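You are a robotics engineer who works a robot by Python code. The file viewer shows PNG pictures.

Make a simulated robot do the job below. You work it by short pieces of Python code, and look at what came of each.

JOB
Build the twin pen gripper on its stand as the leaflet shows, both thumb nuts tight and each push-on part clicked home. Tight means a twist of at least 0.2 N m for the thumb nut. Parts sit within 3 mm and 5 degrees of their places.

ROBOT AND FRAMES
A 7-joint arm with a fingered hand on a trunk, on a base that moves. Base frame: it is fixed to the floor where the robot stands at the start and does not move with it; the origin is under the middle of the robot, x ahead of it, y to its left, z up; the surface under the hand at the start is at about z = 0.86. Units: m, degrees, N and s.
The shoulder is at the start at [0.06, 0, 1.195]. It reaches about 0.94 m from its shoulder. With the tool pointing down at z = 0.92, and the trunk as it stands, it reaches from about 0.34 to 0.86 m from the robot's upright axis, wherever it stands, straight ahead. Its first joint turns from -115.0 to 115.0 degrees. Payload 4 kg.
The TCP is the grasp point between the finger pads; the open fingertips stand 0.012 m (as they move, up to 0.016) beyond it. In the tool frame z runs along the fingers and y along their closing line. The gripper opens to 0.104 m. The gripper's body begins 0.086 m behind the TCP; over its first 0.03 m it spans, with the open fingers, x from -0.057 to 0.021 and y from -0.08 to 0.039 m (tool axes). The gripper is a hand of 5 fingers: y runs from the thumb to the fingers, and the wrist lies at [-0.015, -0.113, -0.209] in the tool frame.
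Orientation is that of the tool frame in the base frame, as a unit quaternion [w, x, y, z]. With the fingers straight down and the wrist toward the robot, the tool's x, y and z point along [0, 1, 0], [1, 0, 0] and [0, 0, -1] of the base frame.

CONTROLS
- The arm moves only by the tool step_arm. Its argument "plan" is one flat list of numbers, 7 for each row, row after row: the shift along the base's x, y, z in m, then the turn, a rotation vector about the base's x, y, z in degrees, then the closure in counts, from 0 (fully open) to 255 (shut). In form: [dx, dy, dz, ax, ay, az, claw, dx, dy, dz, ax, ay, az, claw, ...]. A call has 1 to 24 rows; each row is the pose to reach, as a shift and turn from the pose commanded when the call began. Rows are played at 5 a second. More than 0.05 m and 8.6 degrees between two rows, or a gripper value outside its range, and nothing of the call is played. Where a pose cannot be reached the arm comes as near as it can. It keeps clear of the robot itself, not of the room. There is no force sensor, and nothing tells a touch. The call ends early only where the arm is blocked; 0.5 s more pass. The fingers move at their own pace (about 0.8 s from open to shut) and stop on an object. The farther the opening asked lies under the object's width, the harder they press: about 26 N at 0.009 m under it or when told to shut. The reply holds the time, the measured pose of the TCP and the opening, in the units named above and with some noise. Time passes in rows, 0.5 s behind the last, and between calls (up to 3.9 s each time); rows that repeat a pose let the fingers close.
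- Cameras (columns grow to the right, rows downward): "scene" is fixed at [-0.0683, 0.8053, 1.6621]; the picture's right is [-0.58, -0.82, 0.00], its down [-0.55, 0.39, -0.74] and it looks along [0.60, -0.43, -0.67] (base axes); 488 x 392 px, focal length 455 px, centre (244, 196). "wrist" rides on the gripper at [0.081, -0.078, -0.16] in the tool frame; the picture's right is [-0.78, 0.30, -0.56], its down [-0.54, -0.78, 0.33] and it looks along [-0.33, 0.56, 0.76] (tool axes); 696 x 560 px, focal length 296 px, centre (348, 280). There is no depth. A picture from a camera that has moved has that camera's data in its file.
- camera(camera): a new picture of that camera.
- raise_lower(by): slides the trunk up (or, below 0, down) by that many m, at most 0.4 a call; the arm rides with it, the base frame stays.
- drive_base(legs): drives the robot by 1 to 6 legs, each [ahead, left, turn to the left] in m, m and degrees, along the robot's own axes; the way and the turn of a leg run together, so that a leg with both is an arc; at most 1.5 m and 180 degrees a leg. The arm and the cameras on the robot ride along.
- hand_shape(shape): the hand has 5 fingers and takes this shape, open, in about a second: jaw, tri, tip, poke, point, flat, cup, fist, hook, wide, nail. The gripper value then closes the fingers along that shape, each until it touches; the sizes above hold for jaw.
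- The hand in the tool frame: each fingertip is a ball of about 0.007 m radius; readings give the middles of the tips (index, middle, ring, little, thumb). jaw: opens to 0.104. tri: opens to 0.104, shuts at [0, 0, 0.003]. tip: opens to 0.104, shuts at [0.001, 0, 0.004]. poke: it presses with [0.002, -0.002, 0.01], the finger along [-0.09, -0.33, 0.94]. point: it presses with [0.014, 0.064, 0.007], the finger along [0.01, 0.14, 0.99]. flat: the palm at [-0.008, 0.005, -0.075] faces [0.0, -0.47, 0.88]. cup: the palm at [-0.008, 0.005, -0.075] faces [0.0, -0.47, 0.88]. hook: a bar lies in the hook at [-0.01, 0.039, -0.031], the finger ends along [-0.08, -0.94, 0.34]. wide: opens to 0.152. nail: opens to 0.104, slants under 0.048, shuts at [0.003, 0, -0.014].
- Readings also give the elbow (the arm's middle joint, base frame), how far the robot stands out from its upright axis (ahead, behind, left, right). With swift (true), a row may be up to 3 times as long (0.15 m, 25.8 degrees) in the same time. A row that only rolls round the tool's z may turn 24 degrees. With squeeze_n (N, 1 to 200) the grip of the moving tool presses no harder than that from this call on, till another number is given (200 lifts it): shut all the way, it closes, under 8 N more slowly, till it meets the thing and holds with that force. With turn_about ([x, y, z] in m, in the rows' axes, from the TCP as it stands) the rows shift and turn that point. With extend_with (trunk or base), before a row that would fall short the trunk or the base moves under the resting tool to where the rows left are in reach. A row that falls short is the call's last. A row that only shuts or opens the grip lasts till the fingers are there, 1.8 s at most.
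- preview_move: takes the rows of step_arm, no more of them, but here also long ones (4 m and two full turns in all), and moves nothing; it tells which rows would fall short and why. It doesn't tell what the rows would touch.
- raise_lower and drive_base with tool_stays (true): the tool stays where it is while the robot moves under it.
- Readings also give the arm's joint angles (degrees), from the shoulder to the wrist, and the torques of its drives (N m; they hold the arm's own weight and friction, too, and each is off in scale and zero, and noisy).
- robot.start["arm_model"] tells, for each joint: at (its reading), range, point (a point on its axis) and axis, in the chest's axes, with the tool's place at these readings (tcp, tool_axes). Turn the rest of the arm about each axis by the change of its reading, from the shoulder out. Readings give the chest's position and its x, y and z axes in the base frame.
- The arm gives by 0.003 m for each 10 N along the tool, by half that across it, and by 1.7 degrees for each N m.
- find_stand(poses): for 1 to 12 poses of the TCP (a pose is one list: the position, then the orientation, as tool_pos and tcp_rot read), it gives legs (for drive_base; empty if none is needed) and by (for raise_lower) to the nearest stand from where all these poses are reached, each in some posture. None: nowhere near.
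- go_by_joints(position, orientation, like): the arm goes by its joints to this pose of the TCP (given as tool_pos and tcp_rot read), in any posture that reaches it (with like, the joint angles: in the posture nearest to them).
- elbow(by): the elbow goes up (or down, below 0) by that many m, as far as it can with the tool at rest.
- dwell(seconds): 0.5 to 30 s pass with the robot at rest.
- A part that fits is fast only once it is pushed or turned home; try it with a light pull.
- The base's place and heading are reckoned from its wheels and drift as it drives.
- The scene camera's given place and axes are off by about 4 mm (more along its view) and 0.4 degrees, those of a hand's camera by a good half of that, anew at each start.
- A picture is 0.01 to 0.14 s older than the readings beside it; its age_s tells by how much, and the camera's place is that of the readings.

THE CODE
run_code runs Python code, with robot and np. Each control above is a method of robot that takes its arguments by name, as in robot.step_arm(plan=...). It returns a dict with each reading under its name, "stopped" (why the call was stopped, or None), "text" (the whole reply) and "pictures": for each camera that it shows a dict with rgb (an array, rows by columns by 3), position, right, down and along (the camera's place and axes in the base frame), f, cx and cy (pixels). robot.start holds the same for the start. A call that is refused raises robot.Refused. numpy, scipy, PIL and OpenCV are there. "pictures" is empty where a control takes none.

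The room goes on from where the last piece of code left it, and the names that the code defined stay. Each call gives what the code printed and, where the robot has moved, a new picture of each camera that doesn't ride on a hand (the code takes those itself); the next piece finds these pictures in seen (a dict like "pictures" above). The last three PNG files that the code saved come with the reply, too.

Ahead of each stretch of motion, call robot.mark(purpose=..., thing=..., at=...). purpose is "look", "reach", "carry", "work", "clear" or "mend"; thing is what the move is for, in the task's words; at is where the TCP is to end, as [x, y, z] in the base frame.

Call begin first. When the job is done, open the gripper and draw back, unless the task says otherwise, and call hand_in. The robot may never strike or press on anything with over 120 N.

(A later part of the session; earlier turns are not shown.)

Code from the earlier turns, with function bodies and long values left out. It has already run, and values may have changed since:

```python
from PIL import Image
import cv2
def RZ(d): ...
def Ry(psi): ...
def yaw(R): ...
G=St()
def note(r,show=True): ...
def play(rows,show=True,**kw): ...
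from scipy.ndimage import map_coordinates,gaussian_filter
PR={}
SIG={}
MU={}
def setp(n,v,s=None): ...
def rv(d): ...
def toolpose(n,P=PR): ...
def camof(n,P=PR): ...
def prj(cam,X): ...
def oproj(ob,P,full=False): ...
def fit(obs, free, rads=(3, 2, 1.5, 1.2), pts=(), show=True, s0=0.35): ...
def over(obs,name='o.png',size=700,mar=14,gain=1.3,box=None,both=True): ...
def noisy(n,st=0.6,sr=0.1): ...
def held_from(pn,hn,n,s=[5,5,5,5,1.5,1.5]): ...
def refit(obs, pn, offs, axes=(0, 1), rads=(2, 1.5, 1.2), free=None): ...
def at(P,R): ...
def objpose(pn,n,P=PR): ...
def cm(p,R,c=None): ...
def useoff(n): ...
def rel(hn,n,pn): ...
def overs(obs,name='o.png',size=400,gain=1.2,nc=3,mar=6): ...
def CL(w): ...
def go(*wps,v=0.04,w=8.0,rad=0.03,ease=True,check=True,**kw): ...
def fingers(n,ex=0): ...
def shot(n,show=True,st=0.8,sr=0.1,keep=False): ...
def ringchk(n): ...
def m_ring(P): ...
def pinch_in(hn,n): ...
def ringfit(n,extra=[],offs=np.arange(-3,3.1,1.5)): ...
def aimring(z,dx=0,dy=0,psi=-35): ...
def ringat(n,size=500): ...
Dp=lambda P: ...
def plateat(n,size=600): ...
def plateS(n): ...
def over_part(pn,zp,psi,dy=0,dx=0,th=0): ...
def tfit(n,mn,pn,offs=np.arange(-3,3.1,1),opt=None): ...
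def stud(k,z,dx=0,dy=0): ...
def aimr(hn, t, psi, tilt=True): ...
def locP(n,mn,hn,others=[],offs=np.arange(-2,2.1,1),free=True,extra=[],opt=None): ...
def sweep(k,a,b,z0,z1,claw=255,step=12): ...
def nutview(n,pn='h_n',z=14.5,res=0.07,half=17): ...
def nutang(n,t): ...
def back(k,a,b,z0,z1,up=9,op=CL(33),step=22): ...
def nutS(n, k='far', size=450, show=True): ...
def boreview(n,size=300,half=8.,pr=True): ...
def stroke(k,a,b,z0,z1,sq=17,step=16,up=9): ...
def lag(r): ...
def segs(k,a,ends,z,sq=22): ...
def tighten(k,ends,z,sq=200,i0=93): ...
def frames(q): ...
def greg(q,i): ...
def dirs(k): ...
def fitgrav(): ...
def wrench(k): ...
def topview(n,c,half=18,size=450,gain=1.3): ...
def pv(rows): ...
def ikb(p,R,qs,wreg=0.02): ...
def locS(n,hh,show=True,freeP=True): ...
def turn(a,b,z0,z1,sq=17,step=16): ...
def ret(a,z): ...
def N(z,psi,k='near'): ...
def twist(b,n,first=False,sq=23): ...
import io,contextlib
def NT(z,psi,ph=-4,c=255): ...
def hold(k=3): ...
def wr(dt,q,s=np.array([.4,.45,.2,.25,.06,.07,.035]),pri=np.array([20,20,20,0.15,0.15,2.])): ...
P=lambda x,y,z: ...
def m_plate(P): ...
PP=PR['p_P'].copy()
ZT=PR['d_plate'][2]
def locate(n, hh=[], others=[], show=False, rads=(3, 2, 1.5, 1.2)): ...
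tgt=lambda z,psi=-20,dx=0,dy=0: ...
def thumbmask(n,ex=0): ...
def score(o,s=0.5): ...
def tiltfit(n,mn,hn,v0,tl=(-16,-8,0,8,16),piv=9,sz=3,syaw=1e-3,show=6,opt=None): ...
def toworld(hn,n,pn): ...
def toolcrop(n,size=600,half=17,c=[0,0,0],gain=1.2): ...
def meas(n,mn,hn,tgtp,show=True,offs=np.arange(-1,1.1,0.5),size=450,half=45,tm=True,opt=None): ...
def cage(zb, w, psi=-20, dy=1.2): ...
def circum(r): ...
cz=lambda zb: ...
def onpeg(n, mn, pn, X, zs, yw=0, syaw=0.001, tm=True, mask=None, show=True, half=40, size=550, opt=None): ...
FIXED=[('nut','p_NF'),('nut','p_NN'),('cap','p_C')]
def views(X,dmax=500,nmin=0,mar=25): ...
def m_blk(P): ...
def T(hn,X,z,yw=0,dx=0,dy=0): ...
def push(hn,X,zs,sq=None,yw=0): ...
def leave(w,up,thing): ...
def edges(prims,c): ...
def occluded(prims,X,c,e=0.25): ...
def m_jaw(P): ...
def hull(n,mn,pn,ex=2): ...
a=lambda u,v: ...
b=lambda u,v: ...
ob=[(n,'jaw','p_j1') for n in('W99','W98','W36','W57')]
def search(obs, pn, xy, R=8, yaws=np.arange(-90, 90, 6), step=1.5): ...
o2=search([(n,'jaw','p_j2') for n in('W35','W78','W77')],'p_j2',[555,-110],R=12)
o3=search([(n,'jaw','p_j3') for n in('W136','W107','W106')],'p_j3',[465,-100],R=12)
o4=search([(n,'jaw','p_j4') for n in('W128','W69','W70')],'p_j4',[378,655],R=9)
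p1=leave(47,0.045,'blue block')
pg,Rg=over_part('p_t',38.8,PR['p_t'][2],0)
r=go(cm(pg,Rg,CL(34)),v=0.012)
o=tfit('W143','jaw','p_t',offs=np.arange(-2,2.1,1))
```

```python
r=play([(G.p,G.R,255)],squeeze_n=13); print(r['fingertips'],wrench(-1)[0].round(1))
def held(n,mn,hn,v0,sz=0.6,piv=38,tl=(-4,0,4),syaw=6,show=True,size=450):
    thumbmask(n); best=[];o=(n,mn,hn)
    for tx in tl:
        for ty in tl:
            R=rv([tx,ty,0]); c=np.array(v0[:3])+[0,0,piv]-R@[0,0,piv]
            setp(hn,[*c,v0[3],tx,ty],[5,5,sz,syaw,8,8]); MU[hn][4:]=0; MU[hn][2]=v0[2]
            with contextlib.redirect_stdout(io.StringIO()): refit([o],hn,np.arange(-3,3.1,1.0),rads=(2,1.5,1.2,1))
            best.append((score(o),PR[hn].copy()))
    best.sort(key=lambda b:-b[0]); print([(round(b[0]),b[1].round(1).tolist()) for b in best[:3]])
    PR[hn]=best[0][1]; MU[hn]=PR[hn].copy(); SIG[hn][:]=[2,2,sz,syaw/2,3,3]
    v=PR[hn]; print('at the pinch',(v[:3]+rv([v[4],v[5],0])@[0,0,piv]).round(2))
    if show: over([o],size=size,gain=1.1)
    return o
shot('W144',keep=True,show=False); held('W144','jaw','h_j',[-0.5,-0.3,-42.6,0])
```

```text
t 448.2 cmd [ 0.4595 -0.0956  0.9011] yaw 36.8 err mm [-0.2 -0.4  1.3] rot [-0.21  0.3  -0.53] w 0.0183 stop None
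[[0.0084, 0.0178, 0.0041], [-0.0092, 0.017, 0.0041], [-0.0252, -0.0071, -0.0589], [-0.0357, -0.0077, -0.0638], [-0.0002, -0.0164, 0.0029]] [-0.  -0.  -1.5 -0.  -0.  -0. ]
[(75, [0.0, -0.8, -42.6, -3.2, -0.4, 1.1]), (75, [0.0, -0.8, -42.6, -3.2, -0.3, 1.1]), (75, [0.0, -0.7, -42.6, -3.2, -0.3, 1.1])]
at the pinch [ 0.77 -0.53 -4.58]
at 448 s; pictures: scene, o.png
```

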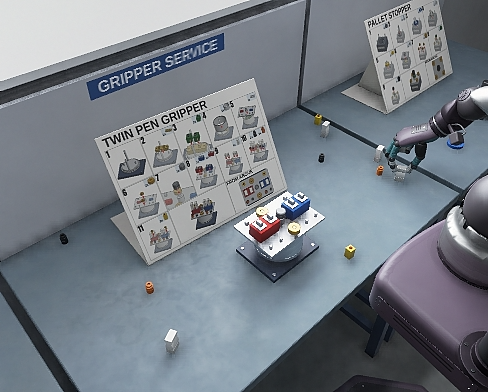

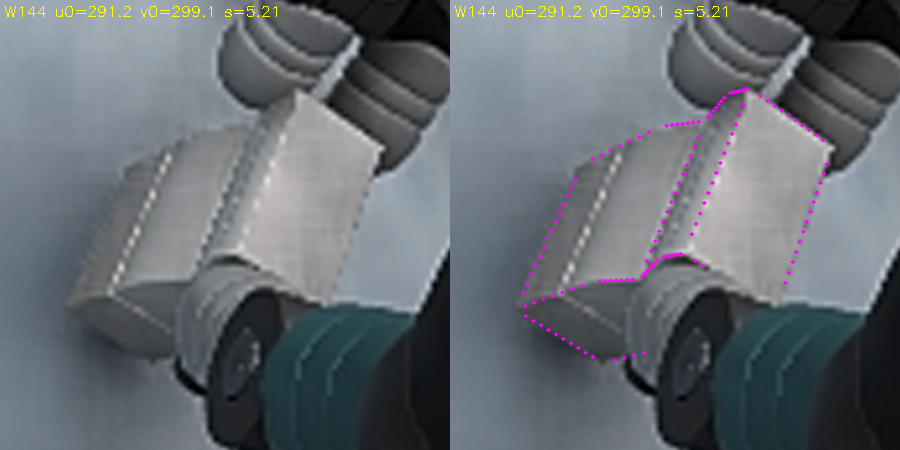

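```python
ZJ=ZT+PR['d_blk'][2]+PR['d_blk'][6]; XJ={k:np.array([0,y,ZJ]) for k,y in(('ro',63.05),('ri',32.95),('bi',-32.95),('bo',-63.05))}
def meas2(n,mn,hn,X,piv=38,tl=(-4,0,4),sz=0.5,syaw=6,half=75,size=600,show=True,z=None,st=None):
    shot(n,keep=True,show=False); v=PR[hn].copy()
    if len(tl)>1:
        c=v[:3]+rv([v[4],v[5],0])@[0,0,piv]-[0,0,piv]; o=held(n,mn,hn,[c[0],c[1],v[2] if z is None else z,v[3]],sz=sz,piv=piv,tl=tl,syaw=syaw,show=False)
    else:
        thumbmask(n); MU[hn]=v.copy(); o=(n,mn,hn)
        with contextlib.redirect_stdout(io.StringIO()): refit([o],hn,np.arange(-1.5,1.6,0.5),rads=(2,1.5,1.2,1))
        print(hn,PR[hn].round(2),'score %.0f'%score(o))
    fingers(n); ob=locate(n,hull(n,mn,hn,4)); useoff(n); d=rel(hn,n,'p_P')-X; print('from the seat',d.round(2),'F',wrench(-1)[0][:3].round(1))
    if show: over([o]+ob,size=size,box=(*prj(camof(n),objpose(hn,n)[0]+[0,0,12]),half),gain=1.0)
    return d
G.off=np.array([0.6,0.0,0.7])/1000; G.offR=np.eye(3); X=XJ['ri']; e=T('h_j',X,14.5)
robot.mark(purpose='carry',thing='white jaw',at=[float(v) for v in T('h_j',X,0)[0]])
r=go((G.p+[0,0.005,0.07],35,255),([0.46,0.17,1.07],18,255),(e[0]+[0,-0.004,0.018],e[1],255),e,v=0.045,rad=0.045)
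print(r['fingertips'],r['joint angles'])
d=meas2('W145','jaw','h_j',X)
```

```text
t 453.9 cmd [0.4463 0.3657 1.0437] yaw 10.5 err mm [-0.7 -0.1 -2.4] rot [-0.18  0.41 -0.34] w 0.0162 stop None
[[0.0073, 0.0125, 0.0034], [-0.008, 0.0189, 0.0035], [-0.025, -0.0042, -0.0659], [-0.0374, -0.0046, -0.071], [0.0003, -0.0144, 0.0019]] [-73.9, 16.7, -49.3, 134.1, -38.6, -1.8, 58.5]
[(58, [1.6, 0.3, -42.5, -7.9, 4.3, 0.9]), (56, [7.0, -0.2, -42.4, -9.3, 4.6, -6.0]), (56, [8.0, -6.4, -42.6, -7.8, -3.3, -6.6])]
at the pinch [ 2.15 -2.56 -4.61]
off [ 0.12  1.25 -1.99] [-0.16  0.57 -0.12]
in p_P [ 0.72 35.35 51.68] yaw -4.7 tilt [4.6 0.6]
from the seat [ 0.72  2.4  11.89] F [ 3.4  0.8 -6.6]
at 454 s; pictures: scene, o.png
```

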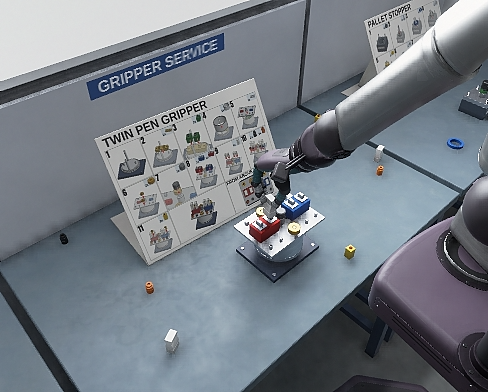

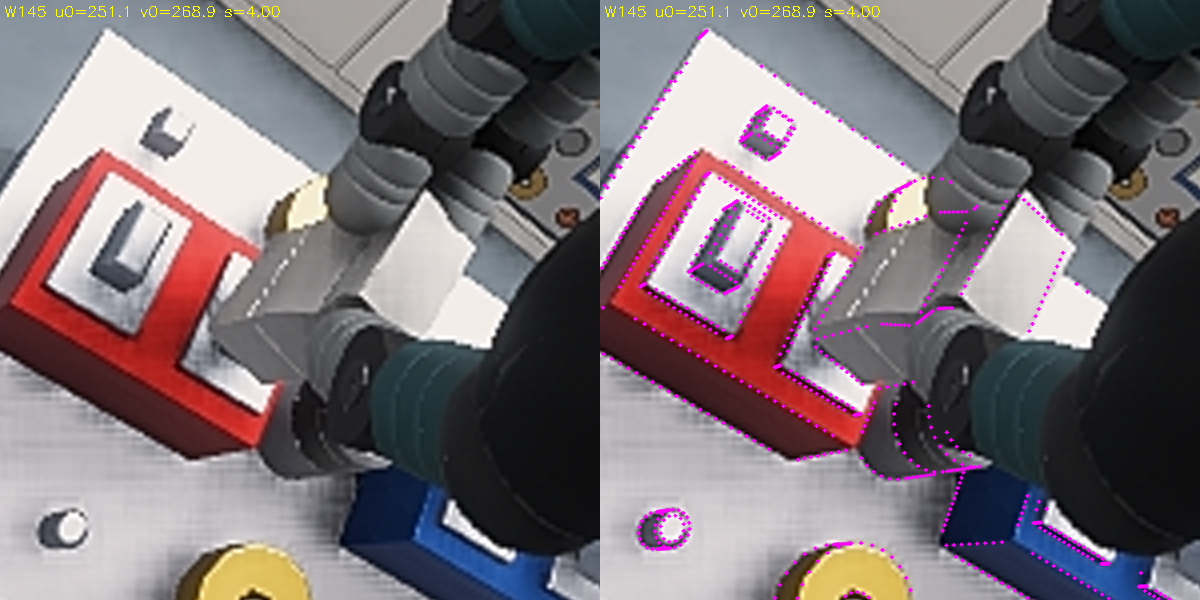

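```python
n='W145'
def fullmask(n,idx=(0,),ex=0):
    thumbmask(n); p=G.pics[n]; m=p['mask'].astype(np.uint8); t,R=toolpose(n);cam=camof(n);F=np.array(p['r']['fingertips'])*1000
    for i in idx:
        for s in np.linspace(0,1,8):
            X=t+R@(F[i]+s*np.array([0,14,-18])); u=prj(cam,X); d=(X-cam[0])@cam[1][:,2]; cv2.circle(m,(int(u[0]),int(u[1])),int((7.5+ex)*cam[2]/d),1,-1)
    p['mask']=m>0
fullmask(n); best=[]; o=(n,'jaw','h_j')
for yw in(-18,-12,-6,0):
  for tx in(-4,2,8):
    for ty in(-6,0,6):
        R=rv([tx,ty,0]); c=np.array([2.5,-4,-42.6+38])-R@[0,0,38]
        setp('h_j',[*c,yw,tx,ty],[5,5,1.0,10,10,10]); MU['h_j'][4:]=0; MU['h_j'][2]=-42.6
        with contextlib.redirect_stdout(io.StringIO()): refit([o],'h_j',np.arange(-3,3.1,1.0),rads=(3,2,1.5,1.2,1))
        best.append((score(o),PR['h_j'].copy()))
best.sort(key=lambda b:-b[0]); print([(round(b[0]),b[1].round(1).tolist()) for b in best[:6]])
PR['h_j']=best[0][1]; over([o],size=700,gain=1.1)
```

```text
[(83, [2.1, 0.7, -42.5, -14.7, 6.1, 1.6]), (83, [2.1, 0.7, -42.5, -14.8, 6.1, 1.6]), (83, [2.1, 0.7, -42.5, -14.7, 6.1, 1.6]), (83, [2.1, 0.7, -42.5, -14.7, 6.1, 1.6]), (83, [2.1, 0.7, -42.6, -14.7, 6.1, 1.6]), (83, [2.1, 0.7, -42.6, -14.7, 6.1, 1.6])]
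at 454 s; pictures: o.png
```

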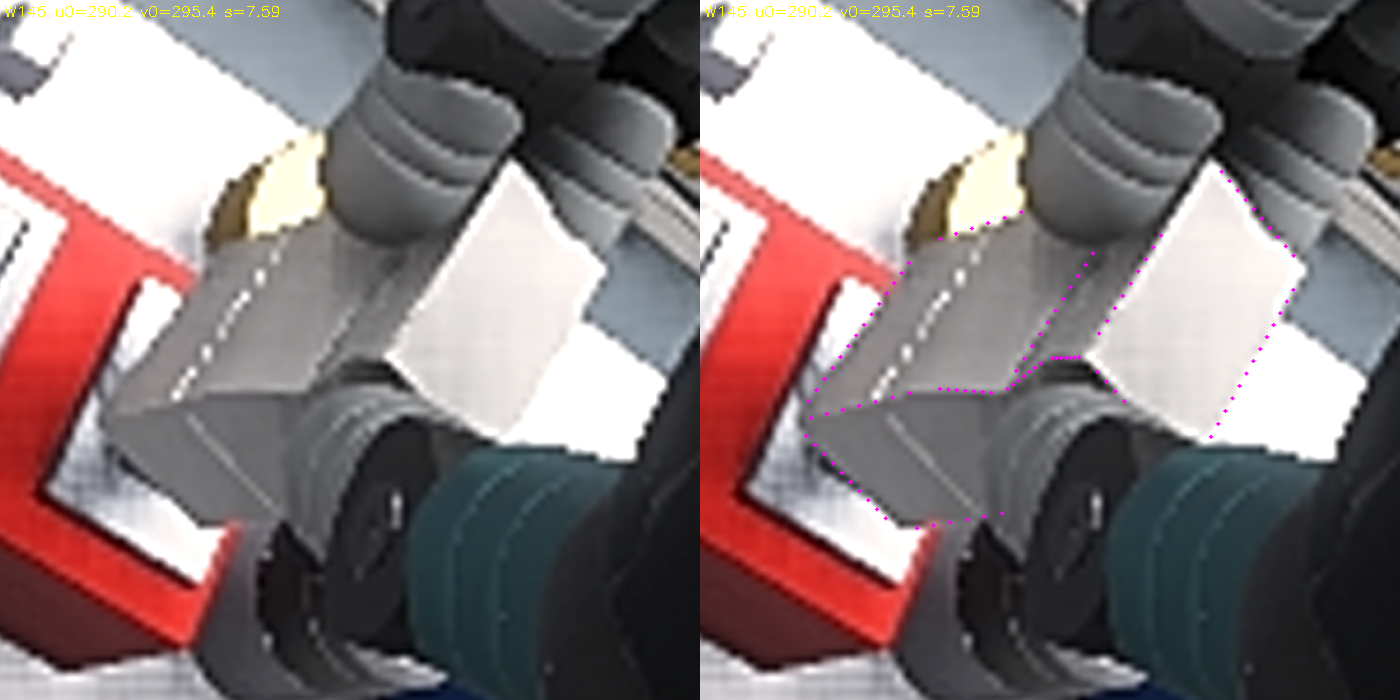

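```python
SIG['h_j'][:]=[2,2,0.4,4,3,3]; G.off[2]=-0.001
r=go(T('h_j',X,14.0),w=7); print(r['fingertips'],r['joint angles'])
def meas2(n,mn,hn,X,half=70,size=600,show=True,idx=(0,),offs=np.arange(-1.5,1.6,0.5)):
    shot(n,keep=True,show=False); fullmask(n,idx); MU[hn]=PR[hn].copy(); o=(n,mn,hn)
    with contextlib.redirect_stdout(io.StringIO()): refit([o],hn,offs,rads=(2.5,2,1.5,1.2,1))
    print(hn,PR[hn].round(2),'score %.0f'%score(o))
    fingers(n); ob=locate(n,hull(n,mn,hn,4)); useoff(n); d=rel(hn,n,'p_P')-X; print('from the seat',d.round(2),'F',wrench(-1)[0][:3].round(1))
    if show: fullmask(n,idx); over([o]+ob,size=size,box=(*prj(camof(n),objpose(hn,n)[0]+[0,0,14]),half),gain=1.0)
    return d
d=meas2('W146','jaw','h_j',X,half=55)
```

```text
t 455.2 cmd [0.4433 0.3664 1.0445] yaw 22.2 err mm [ 1.7 -0.4  0.3] rot [-0.36  0.18 -0.39] w 0.0162 stop None
[[0.0073, 0.0125, 0.0034], [-0.008, 0.0189, 0.0035], [-0.025, -0.0042, -0.0659], [-0.0374, -0.0046, -0.071], [0.0003, -0.0144, 0.0019]] [-79.7, 17.5, -54.9, 135.0, -43.1, -5.0, 51.1]
h_j [  1.89   0.98 -42.41 -15.11   6.57   1.78] score 83
off [ 0.6   0.51 -0.93] [-0.49  0.33 -0.3 ]
in p_P [ 0.3  32.07 53.93] yaw -0.6 tilt [-0.   0.1]
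from the seat [ 0.3  -0.88 14.14] F [ 1.8  0.5 -4. ]
at 455 s; pictures: scene, o.png
```

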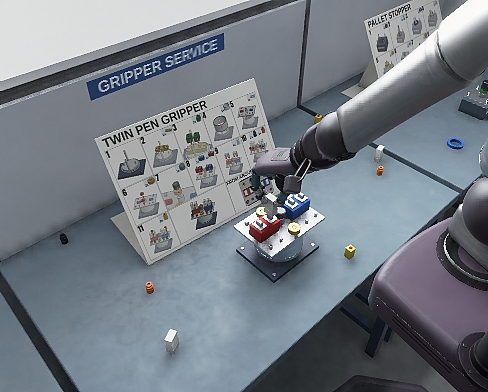

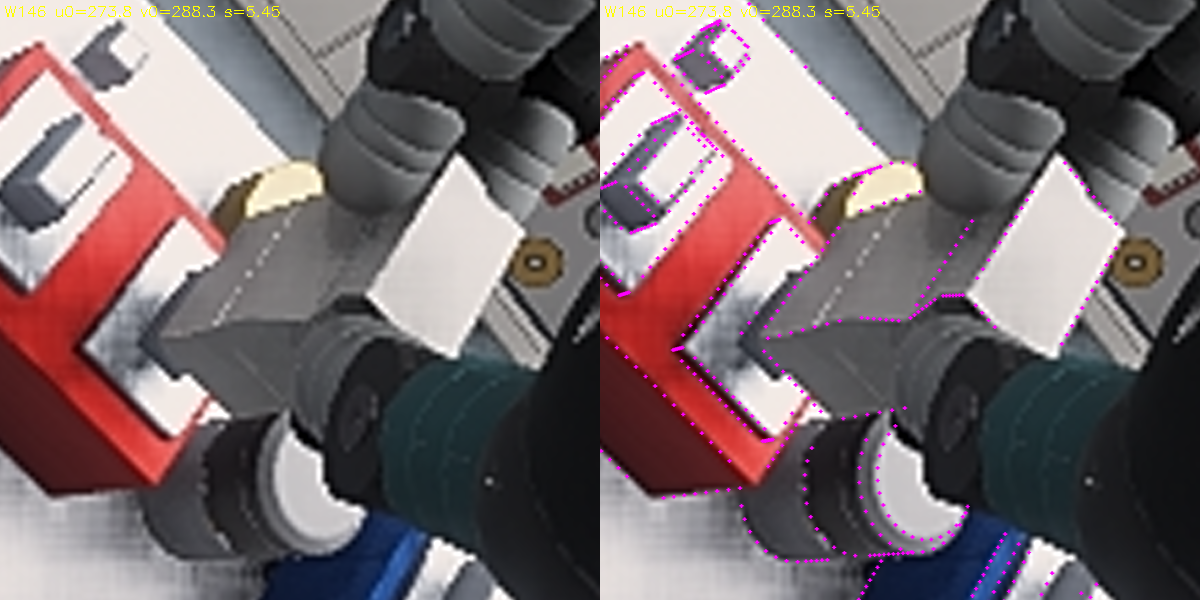

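```python
robot.mark(purpose='work',thing='white jaw',at=[float(v) for v in T('h_j',X,0)[0]])
r=play([T('h_j',X,z) for z in(12.5,11,9,7)]); print(r['fingertips'],r['joint angles'])
d=meas2('W147','jaw','h_j',X,half=55)
```

```text
t 456.4 cmd [0.4428 0.3672 1.0374] yaw 22.8 err mm [-0.1 -1.2  1.4] rot [-0.47  0.35 -0.37] w 0.0163 stop None
[[0.0073, 0.0125, 0.0034], [-0.0078, 0.0171, 0.0038], [-0.025, -0.0042, -0.0659], [-0.0374, -0.0046, -0.071], [0.0011, -0.0141, 0.0028]] [-79.4, 19.2, -54.9, 135.3, -42.6, -7.0, 51.0]
h_j [  2.51   0.77 -42.4  -16.22   5.9    0.75] score 82
off [ 0.47 -0.06  0.05] [-0.57  0.44 -0.39]
in p_P [ 0.35 32.31 47.82] yaw -1.2 tilt [-0.5 -1. ]
from the seat [ 0.35 -0.64  8.03] F [ 2.8  1.3 -5.1]
at 456 s; pictures: scene, o.png
```

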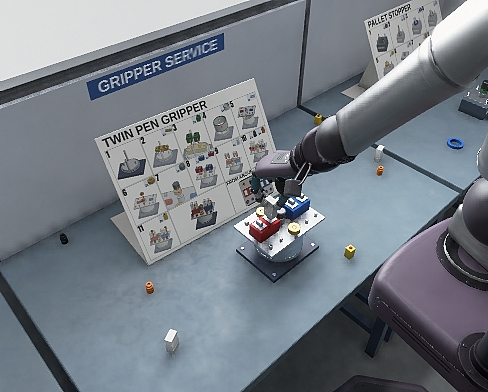

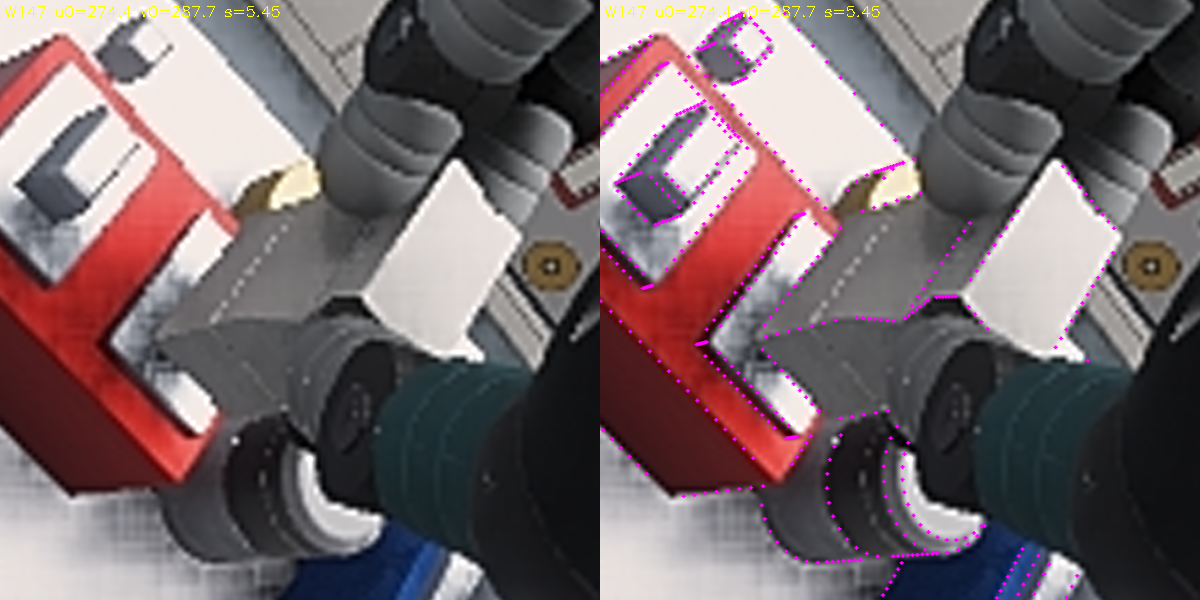

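```python
G.off[2]=-0.0005
r=play([T('h_j',X,z) for z in(7.5,6,4)]); print(r['fingertips'],r['joint angles'])
d=meas2('W148','jaw','h_j',X,half=55)
```

```text
t 457.4 cmd [0.4431 0.3675 1.034 ] yaw 23.9 err mm [ 0.5 -1.5  0.2] rot [-0.29  0.07 -0.58] w 0.0165 stop None
[[0.0073, 0.0125, 0.0034], [-0.0078, 0.0171, 0.0038], [-0.025, -0.0042, -0.0659], [-0.0374, -0.0046, -0.071], [0.0011, -0.0141, 0.0028]] [-73.8, 18.5, -49.9, 135.0, -45.4, -7.6, 51.7]
h_j [  2.69   0.24 -42.4  -16.45   5.     0.33] score 81
off [ 0.67  0.14 -0.32] [-0.36  0.19 -0.41]
in p_P [ 0.74 32.8  44.03] yaw -0.2 tilt [-0.6 -0.9]
from the seat [ 0.74 -0.15  4.24] F [ 3.9  1.9 -6.9]
at 457 s; pictures: scene, o.png
```

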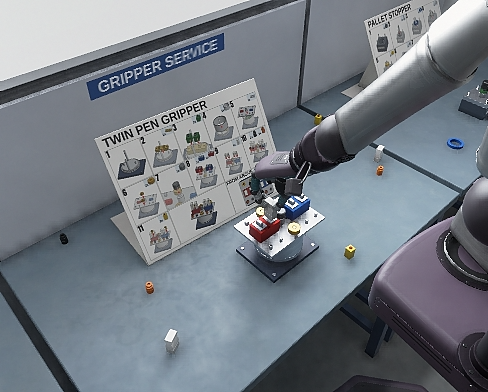

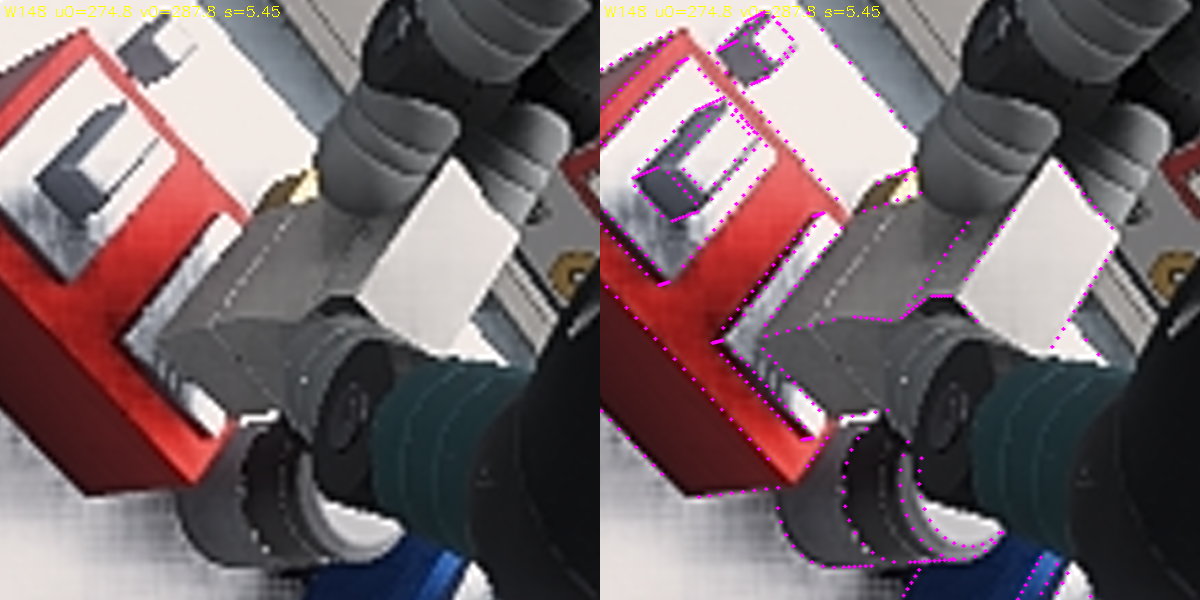

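```python
G.off[0]+=0.0003; off0=G.off.copy(); offR0=G.offR.copy()
push('h_j',X,(2,-0.5,-3,-5.5,-7),20)
def onpeg(n,mn,pn,X,zs,yw=0,syaw=0.7,idx=(0,),show=True,half=50,size=550):
    fingers(n); setp(pn,[*P(X[0],X[1],X[2]+np.mean(zs)),PP[3]+yw,0,0],[0.25,0.25,6,syaw,0.7,0.7]); locate(n,hull(n,mn,pn,6)); p=G.pics[n]; off=toolpose(n)[0]-p['cp']*1000
    fullmask(n,idx); o=(n,mn,pn)
    with contextlib.redirect_stdout(io.StringIO()): refit([o],pn,np.arange(zs[0],zs[1]+.1,0.5)-np.mean(zs),axes=(2,)); d=rel(pn,n,'p_P')
    print(n,'on peg',(d-X).round(2),'yaw,tilt',(PR[pn][3:]-[PP[3],0,0]).round(1),'score %.0f'%score(o),'| tcp over the seat %.2f'%(toolpose(n)[0][2]-P(*X)[2]),'off',off.round(1))
    if show: over([o],size=size,box=(*prj(camof(n),objpose(pn,n)[0]+[0,0,12]),half),gain=1.1)
    return d-X
shot('W149',keep=True,show=False); onpeg('W149','jaw','p_ri',X,(-1,5))
```

```text
t 459.0 cmd [0.4428 0.3672 1.0229] yaw 24.1 err mm [-0.7  0.   4.4] rot [-0.21  0.11 -0.36] w 0.0155 stop None
[0.0074, 0.0094, 0.0022] [-0.0115, 0.0186, 0.0031] [0.0001, -0.0125, 0.0015] F [ -0.1   2.1 -14.6]
W149 on peg [0.27 0.18 1.03] yaw,tilt [-1.5 -0.2 -0.3] score 81 | tcp over the seat 39.80 off [0.5 0.7 4.2]
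at 459 s; pictures: scene, o.png
```

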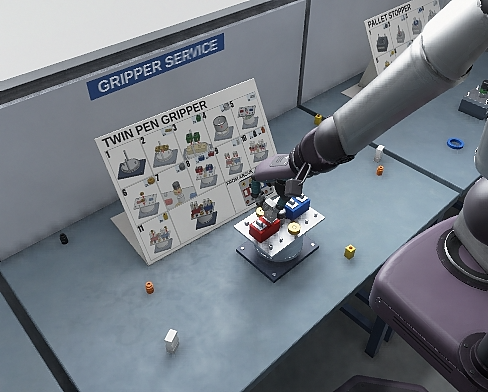

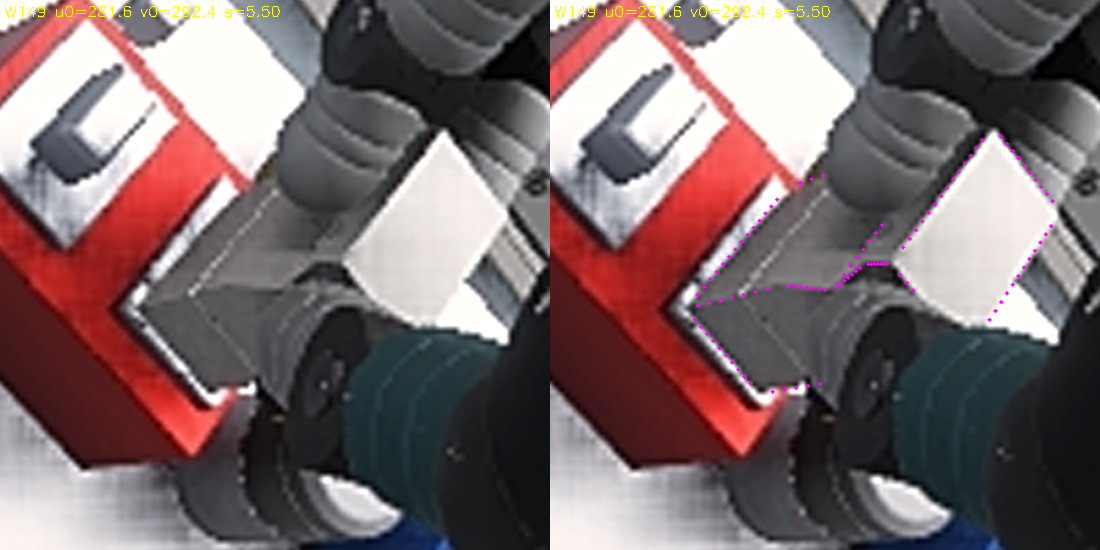

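```python
robot.mark(purpose='mend',thing='white jaw',at=[float(v) for v in P(0,33,ZJ+42)/1000])
G.off=np.array([0.6,0.2,-0.4])/1000; G.offR=np.eye(3)
def pin(X,zb,w,psi=None,dy=0,dx=0):   # ball centres zb over the seat X
    psi=PP[3] if psi is None else psi; R=Ry(psi); return cm(at(P(X[0],X[1],X[2]+zb)/1000-RZ(psi)@[dy/1000,dx/1000,0],R),R,CL(w))
p0=G.p.copy()
r=play([(p0+[0,0,0.004],G.R,255),(p0+[0,0,0.0045],G.R,CL(38))],show=False)
r=go((G.p+[0,0,0.016],None,CL(38)),pin(X,66,38),v=0.02,rad=0.008)
r=robot.hand_shape(shape='tip'); G.claw=0; note(r); print(r['fingertips'])
r=play([pin(X,66,70),pin(X,63,40),pin(X,56,35),pin(X,46,35),pin(X,40,35)]); print(r['fingertips'])
shot('W150',keep=True,show=False); onpeg('W150','jaw','p_ri',X,(-1,5),idx=()); useoff('W150'); held_from('p_ri','h_j','W150')
```

```text
t 462.1 cmd [0.4472 0.3651 1.0572] yaw 7.3 err mm [-1.1  0.4 -0.1] rot [-0.35  0.46 -0.38] w 0.0393 stop None
t 463.0 cmd [0.4472 0.3651 1.0572] yaw 7.3 err mm [-1.   0.3 -0.2] rot [-0.35  0.46 -0.38] w 0.0918 stop None
[[-0.0003, 0.0584, 0.0019], [-0.0092, -0.0037, -0.0436], [-0.025, -0.0073, -0.0556], [-0.035, -0.008, -0.0628], [0.0005, -0.059, 0.0021]]
t 465.1 cmd [0.4472 0.3651 1.0312] yaw 7.3 err mm [ 0.1 -1.8  0.2] rot [-0.35  0.46 -0.38] w 0.0346 stop None
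[[0.0007, 0.024, 0.004], [-0.009, -0.0034, -0.0465], [-0.025, -0.0073, -0.0556], [-0.0355, -0.0077, -0.0605], [0.0001, -0.0265, 0.0033]]
W150 on peg [ 0.05 -0.11 -0.13] yaw,tilt [-1.6 -0.1  0.6] score 104 | tcp over the seat 43.77 off [ 0.1 -0.1 -0.1]
off [ 0.14 -0.14 -0.13] [-0.53  0.55 -0.1 ]
h_j [  1.03   0.53 -43.88  -1.55   0.46  -0.05]
at 465 s; pictures: scene, o.png
```

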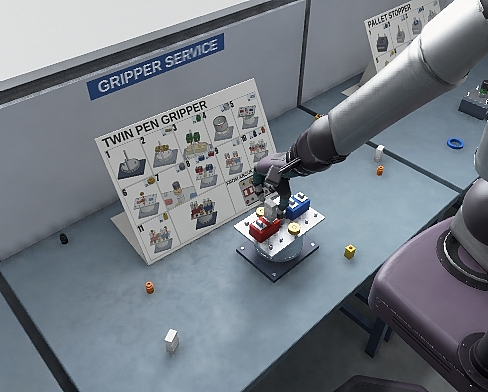

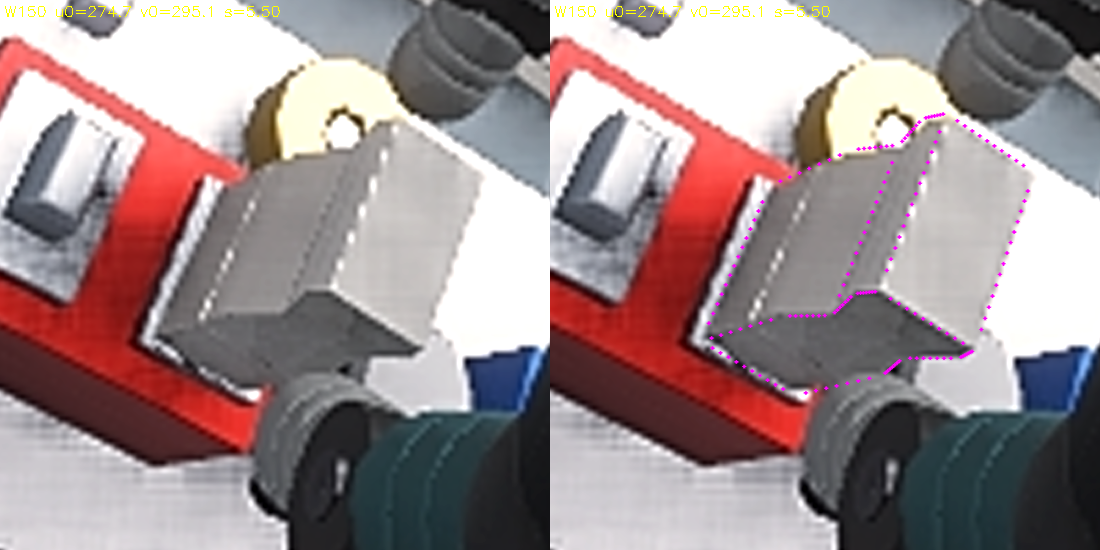

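```python
robot.mark(purpose='work',thing='white jaw',at=[float(v) for v in pin(X,39,0)[0]])
G.offR=np.eye(3); G.off=np.array([-0.3,-0.4,-0.1])/1000
def zmove(dzs,sq=None,p0=None):
    p0=G.p.copy() if p0 is None else p0
    r=play([(p0+[0,0,d/1000],G.R,255) for d in dzs],**({'squeeze_n':sq} if sq else {})); print(r['fingertips'][0],r['fingertips'][4],'F',wrench(-1)[0][:3].round(1)); return r
r=play([pin(X,39.5,0)],squeeze_n=23); print(r['fingertips'][0],r['fingertips'][4],'F',wrench(-1)[0][:3].round(1)); pz=G.p.copy()
zmove((-2.5,-5,-7.5,-9))
shot('W151',keep=True,show=False); onpeg('W151','jaw','p_ri',X,(-1,5),idx=(),show=False)
```

```text
t 465.9 cmd [0.4481 0.3657 1.0304] yaw 7.3 err mm [ 0.7 -0.8 -0. ] rot [-0.35  0.46 -0.38] w 0.017 stop None
[-0.0006, 0.0179, 0.0051] [0.0002, -0.0186, 0.0026] F [-0.1  0.4 -1.4]
t 467.3 cmd [0.4481 0.3657 1.0214] yaw 7.3 err mm [ 0.1 -0.1  7.6] rot [-0.16 -0.01 -0.3 ] w 0.018 stop None
[-0.0006, 0.0157, 0.0037] [-0.0004, -0.0161, 0.0016] F [  2.2   1.4 -19.9]
W151 on peg [-0.04 -0.05  0.27] yaw,tilt [-1.8 -0.3  0.3] score 82 | tcp over the seat 40.75 off [-0.3  0.2  6.6]
at 467 s; pictures: scene
```

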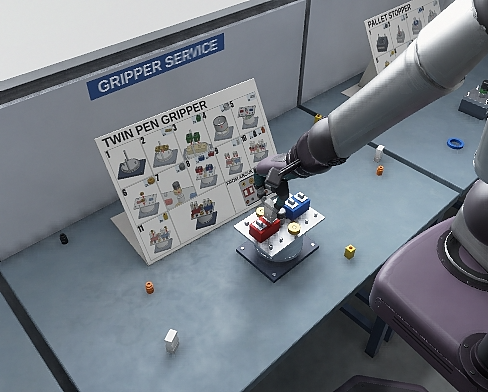

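```python
zmove((-4,-1,1.5),p0=pz)
shot('W152',keep=True,show=False); onpeg('W152','jaw','p_ri',X,(-1,5),idx=())
```

```text
t 468.2 cmd [0.4481 0.3657 1.0319] yaw 7.3 err mm [-0.7 -0.9 -2.3] rot [-0.51  0.29 -0.38] w 0.0178 stop None
[-0.0006, 0.0157, 0.0037] [0.0002, -0.0164, 0.0031] F [1.  0.3 2.7]
W152 on peg [ 0.02 -0.04  0.32] yaw,tilt [-1.4 -0.2 -0.1] score 81 | tcp over the seat 42.67 off [-0.2  0.2 -1.9]
at 468 s; pictures: scene, o.png
```

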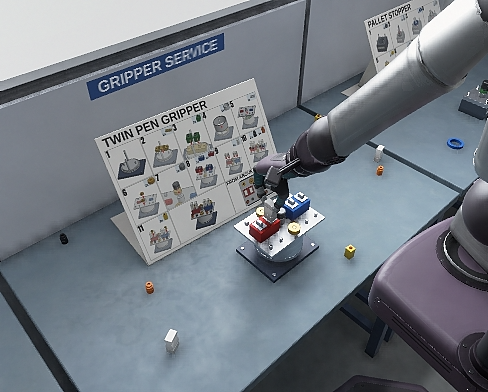

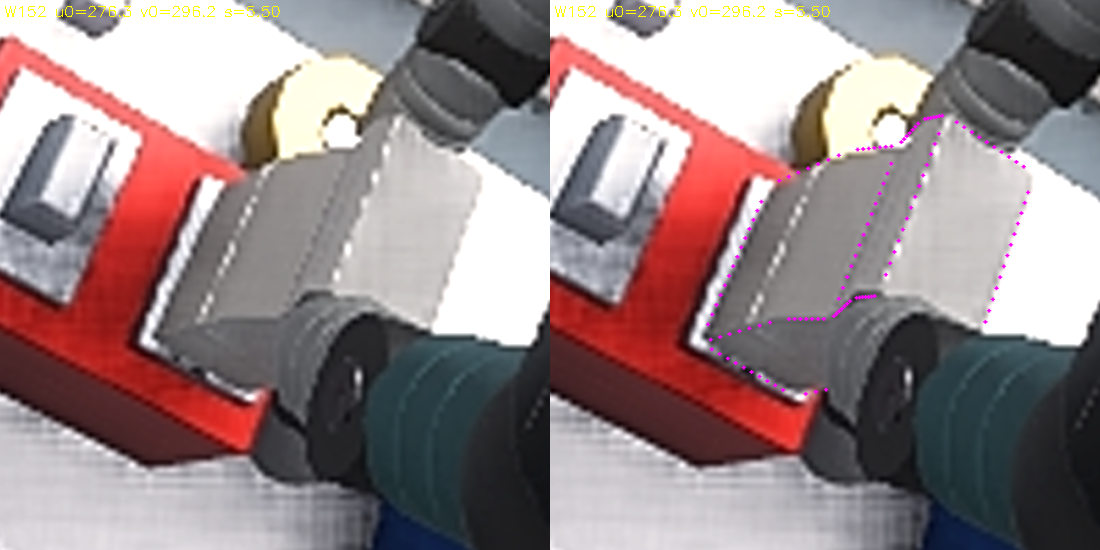

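```python
def fix(mn,pn): MU[pn]=PR[pn].copy(); FIXED.append((mn,pn))
fix('jaw','p_ri')
def reach_jaw(pn,n,wps,up=0.028,off=(-1.5,-1.8,0.5)):
    G.off=np.array(off)/1000; G.offR=np.eye(3)
    pg,Rg=over_part(pn,38.8,PR[pn][2],0)
    p1=leave(36,up,'white jaw')
    robot.mark(purpose='reach',thing='white jaw',at=[float(v) for v in pg])
    r=go((p1,yaw(G.R)+np.sign(PR[pn][2]-7)*2,CL(36)),*wps,cm(pg+[0,0,0.055],Rg,CL(37)),cm(pg+[0,0,0.02],Rg,CL(37)),v=0.045,w=8.4,rad=0.03)
    print(r['joint angles'],r['fingertips'][0],r['fingertips'][4])
    shot(n); o=tfit(n,'jaw',pn,offs=np.arange(-5,5.1,1)); over([o],size=400); return o
o=reach_jaw('p_j2','W153',[([0.47,0.20,1.055],-18,CL(37))])
```

```text
t 473.0 cmd [ 0.5546 -0.1145  0.9215] yaw -68.8 err mm [ 0.6 -1.8  0.4] rot [ 0.32  0.18 -0.51] w 0.0378 stop None
[6.3, 53.6, -29.7, 97.6, -26.0, 8.0, 74.3] [0.0003, 0.0255, 0.0044] [-0.0003, -0.0272, 0.0028]
W153 tcp [ 553.94 -115.89  921.23] off [-0.63 -1.43 -0.26] [ 0.36  0.31 -0.31]
p_t [ 554.24 -114.89  -68.74] +- [0.06 0.09 0.45]
[('W153', 'jaw', 165, 0.16)]
at 473 s; pictures: scene, o.png
```

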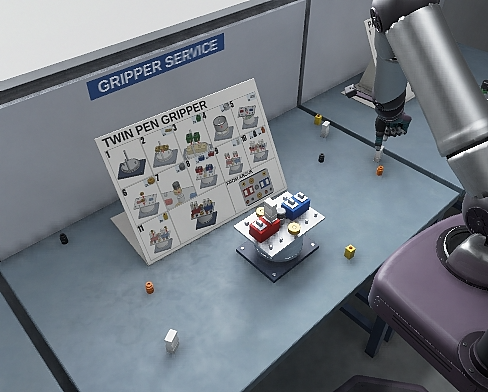

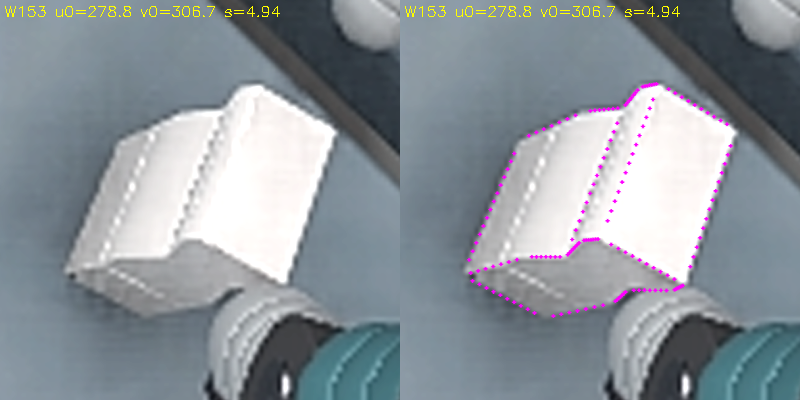

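```python
def pick_jaw(n):
    pg,Rg=over_part('p_t',38.8,PR['p_t'][2],0)
    r=go(cm(pg,Rg,CL(33)),v=0.012); r=play([(G.p,G.R,255)],squeeze_n=12); print(r['fingertips'][0],r['fingertips'][4],wrench(-1)[0][:3].round(1))
    shot(n); z=PR['tab'][0]-(G.p+G.off)[2]*1000; print('depth',z)
    o=held(n,'jaw','h_j',[0,0,z,0],sz=0.6); return o
o=pick_jaw('W154')
assert score(o)>55 and abs(PR['h_j'][3])<12
G.off=np.array([0.3,-0.2,-0.2])/1000; G.offR=np.eye(3); X=XJ['bi']; e=T('h_j',X,15)
robot.mark(purpose='carry',thing='white jaw',at=[float(v) for v in T('h_j',X,0)[0]])
r=go((G.p+[0,0.005,0.08],-62,255),([0.48,0.15,1.07],-10,255),(e[0]+[0,-0.004,0.018],e[1],255),e,v=0.045,rad=0.045)
print(r['fingertips'][0],r['fingertips'][4],r['joint angles'])
d=meas2('W155','jaw','h_j',X,idx=(),offs=np.arange(-3,3.1,0.75))
```

```text
t 474.2 cmd [ 0.5549 -0.1135  0.9023] yaw -68.3 err mm [-0.8 -1.3  0.9] rot [ 0.23  0.24 -0.45] w 0.0307 stop None
t 475.7 cmd [ 0.5549 -0.1135  0.9023] yaw -68.3 err mm [-0.9 -1.3  0.7] rot [ 0.23  0.24 -0.45] w 0.02 stop None
[0.001, 0.0149, 0.0047] [0.0001, -0.0187, 0.0028] [ 0.2  0.3 -0.1]
W154 tcp [ 554.19 -112.03  902.08] off [-0.68  1.43 -0.17] [ 0.52  0.13 -0.32]
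depth -42.85137705160105
[(109, [0.6, -0.9, -43.0, 2.2, 1.6, -0.6]), (109, [0.6, -0.9, -43.0, 2.2, 1.6, -0.6]), (109, [0.6, -0.9, -43.0, 2.2, 1.6, -0.6])]
at the pinch [ 0.26 -1.95 -5.04]
t 479.2 cmd [0.4555 0.3022 1.0455] yaw 5.1 err mm [ 0.  -1.   0.3] rot [-0.07  0.39 -0.48] w 0.02 stop None
[0.001, 0.0149, 0.0047] [0.0012, -0.0184, 0.0025] [-14.6, 9.1, 4.2, 135.1, -86.8, 10.0, 96.6]
h_j [  0.61  -0.23 -42.79   0.02   1.1   -0.84] score 98
off [ 0.09  0.4  -0.73] [-0.2   0.38 -0.37]
in p_P [ -0.44 -31.79  54.48] yaw -2.5 tilt [-0.7  0.2]
from the seat [-0.44  1.16 14.69] F [-0.9  0.2  1. ]
at 479 s; pictures: scene, o.png
```

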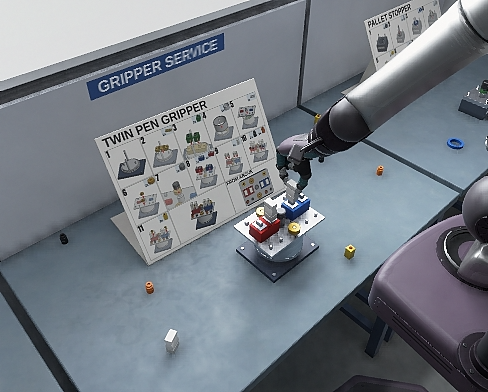

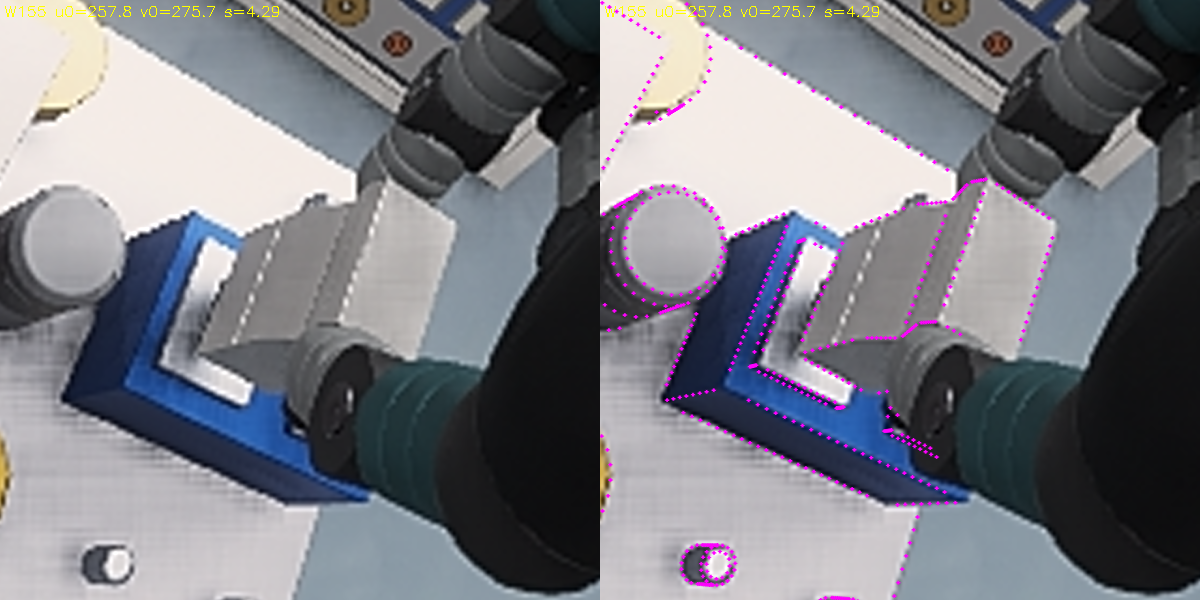

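```python
def redepth(n,mn,hn,z,sz,idx=()):
    v=PR[hn].copy(); dz=z-v[2]; v[:3]+=np.array([-0.42,0.44,1])*dz; s=SIG[hn].copy(); s[2]=sz; setp(hn,v,s); fullmask(n,idx)
    with contextlib.redirect_stdout(io.StringIO()): fit([(n,mn,hn)],[hn],rads=(1.5,1.2,1))
    print(hn,PR[hn].round(2)); SIG[hn][2]=0.3
redepth('W155','jaw','h_j',-42.3,3); redepth('W155','jaw','h_j',-42.1,0.3); rel('h_j','W155','p_P')
robot.mark(purpose='work',thing='white jaw',at=[float(v) for v in T('h_j',X,0)[0]])
r=play([T('h_j',X,z) for z in(13,11.5,9.5,7)]); print(r['fingertips'][0],r['fingertips'][4])
d=meas2('W156','jaw','h_j',X,idx=(),show=False)
```

```text
h_j [  0.12   0.27 -41.35  -0.3    0.74  -1.27]
h_j [  0.36   0.01 -42.05  -0.26   0.89  -1.07]
in p_P [ -0.67 -31.51  55.21] yaw -2.8 tilt [-0.9 -0. ]
t 481.2 cmd [0.4564 0.3002 1.0371] yaw 7.9 err mm [ 1.5 -1.3  0.3] rot [-0.54  0.32 -0.2 ] w 0.02 stop None
[0.001, 0.0149, 0.0047] [0.0012, -0.0184, 0.0025]
h_j [  0.25  -0.78 -42.02  -0.1   -0.3   -0.86] score 100
off [ 0.96  1.03 -0.19] [-0.47  0.4  -0.11]
in p_P [  0.82 -33.43  47.38] yaw 0.4 tilt [-1.5  0.3]
from the seat [ 0.82 -0.48  7.59] F [-2.7 -1.1  4. ]
at 481 s; pictures: scene
```

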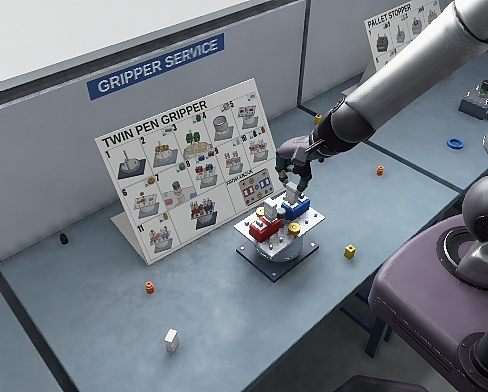

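```python
redepth('W156','jaw','h_j',-41.4,0.3); G.off[2]=-0.0005
r=play([T('h_j',X,z) for z in(7,5.5,3.5)]); print(r['fingertips'][0],r['fingertips'][4])
d=meas2('W157','jaw','h_j',X,idx=(),show=False)
```

```text
h_j [  0.04  -0.55 -41.4   -0.15  -0.44  -1.02]
t 482.3 cmd [0.4559 0.2992 1.0327] yaw 7.5 err mm [ 1.3 -0.5  0.6] rot [-0.27  0.26 -0.31] w 0.02 stop None
[0.001, 0.0149, 0.0047] [0.0012, -0.0184, 0.0025]
h_j [  0.63  -0.01 -41.4   -0.38   0.31  -1.87] score 90
off [ 0.68  0.12 -0.07] [-0.28  0.35 -0.23]
in p_P [  0.26 -33.14  43.72] yaw -0.4 tilt [ 0.9 -0.9]
from the seat [ 0.26 -0.19  3.93] F [-0.8  0.5 -0.5]
at 482 s; pictures: scene
```

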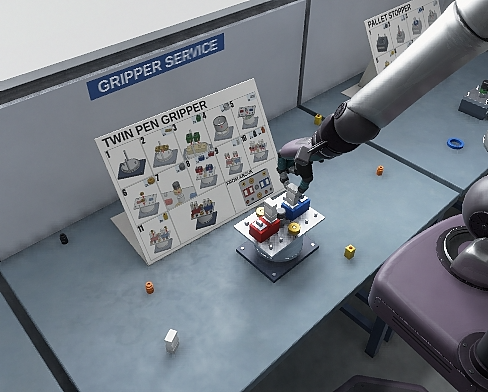

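```python
def home(hn,mn,pn,X,n1,n2,sq=23,deep=-9,pull=1.5,z0=4,yw=0,idx=(),syaw=0.7,half=50):
    # straight down from where the part stands now (z0 over its seat), press, then a light pull
    pz=G.p-[0,0,z0/1000]; zs=[z for z in(2,-1,-4,-6.5) if z<z0 and z>deep+1]+[deep]
    zmove(zs,sq,pz); shot(n1,keep=True,show=False); d=onpeg(n1,mn,pn,X,(-1,5),yw=yw,syaw=syaw,idx=idx,show=False)
    G.pz=pz
    if d[2]>0.75: print('not flush'); return False
    zmove((-4,-1,pull),None,pz); shot(n2,keep=True,show=False); d=onpeg(n2,mn,pn,X,(-1,5),yw=yw,syaw=syaw,idx=idx,half=half,size=450); return d[2]<0.75
print(home('h_j','jaw','p_bi',X,'W158','W159',z0=3.9))
```

```text
t 484.0 cmd [0.4559 0.2992 1.0198] yaw 7.5 err mm [ 1.1 -0.1  7.2] rot [-0.08 -0.21 -0.24] w 0.0179 stop None
[-0.0008, 0.0148, 0.0031] [0.0002, -0.0168, 0.0025] F [  1.   -2.4 -21. ]
W158 on peg [-0.11 -0.14  0.19] yaw,tilt [-0.8 -0.1  0. ] score 94 | tcp over the seat 39.45 off [0.5 1.2 7. ]
t 485.2 cmd [0.4559 0.2992 1.0303] yaw 7.5 err mm [ 0.8 -2.   0.9] rot [-0.18  0.19 -0.31] w 0.0172 stop None
[-0.0008, 0.0148, 0.0031] [0.0002, -0.0168, 0.0025] F [-2.1 -0.3  2.3]
W159 on peg [-0.32 -0.11  4.61] yaw,tilt [-0.1  0.4  0. ] score 75 | tcp over the seat 43.01 off [ 0.8 -0.2  0. ]
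False
at 485 s; pictures: scene, o.png
```

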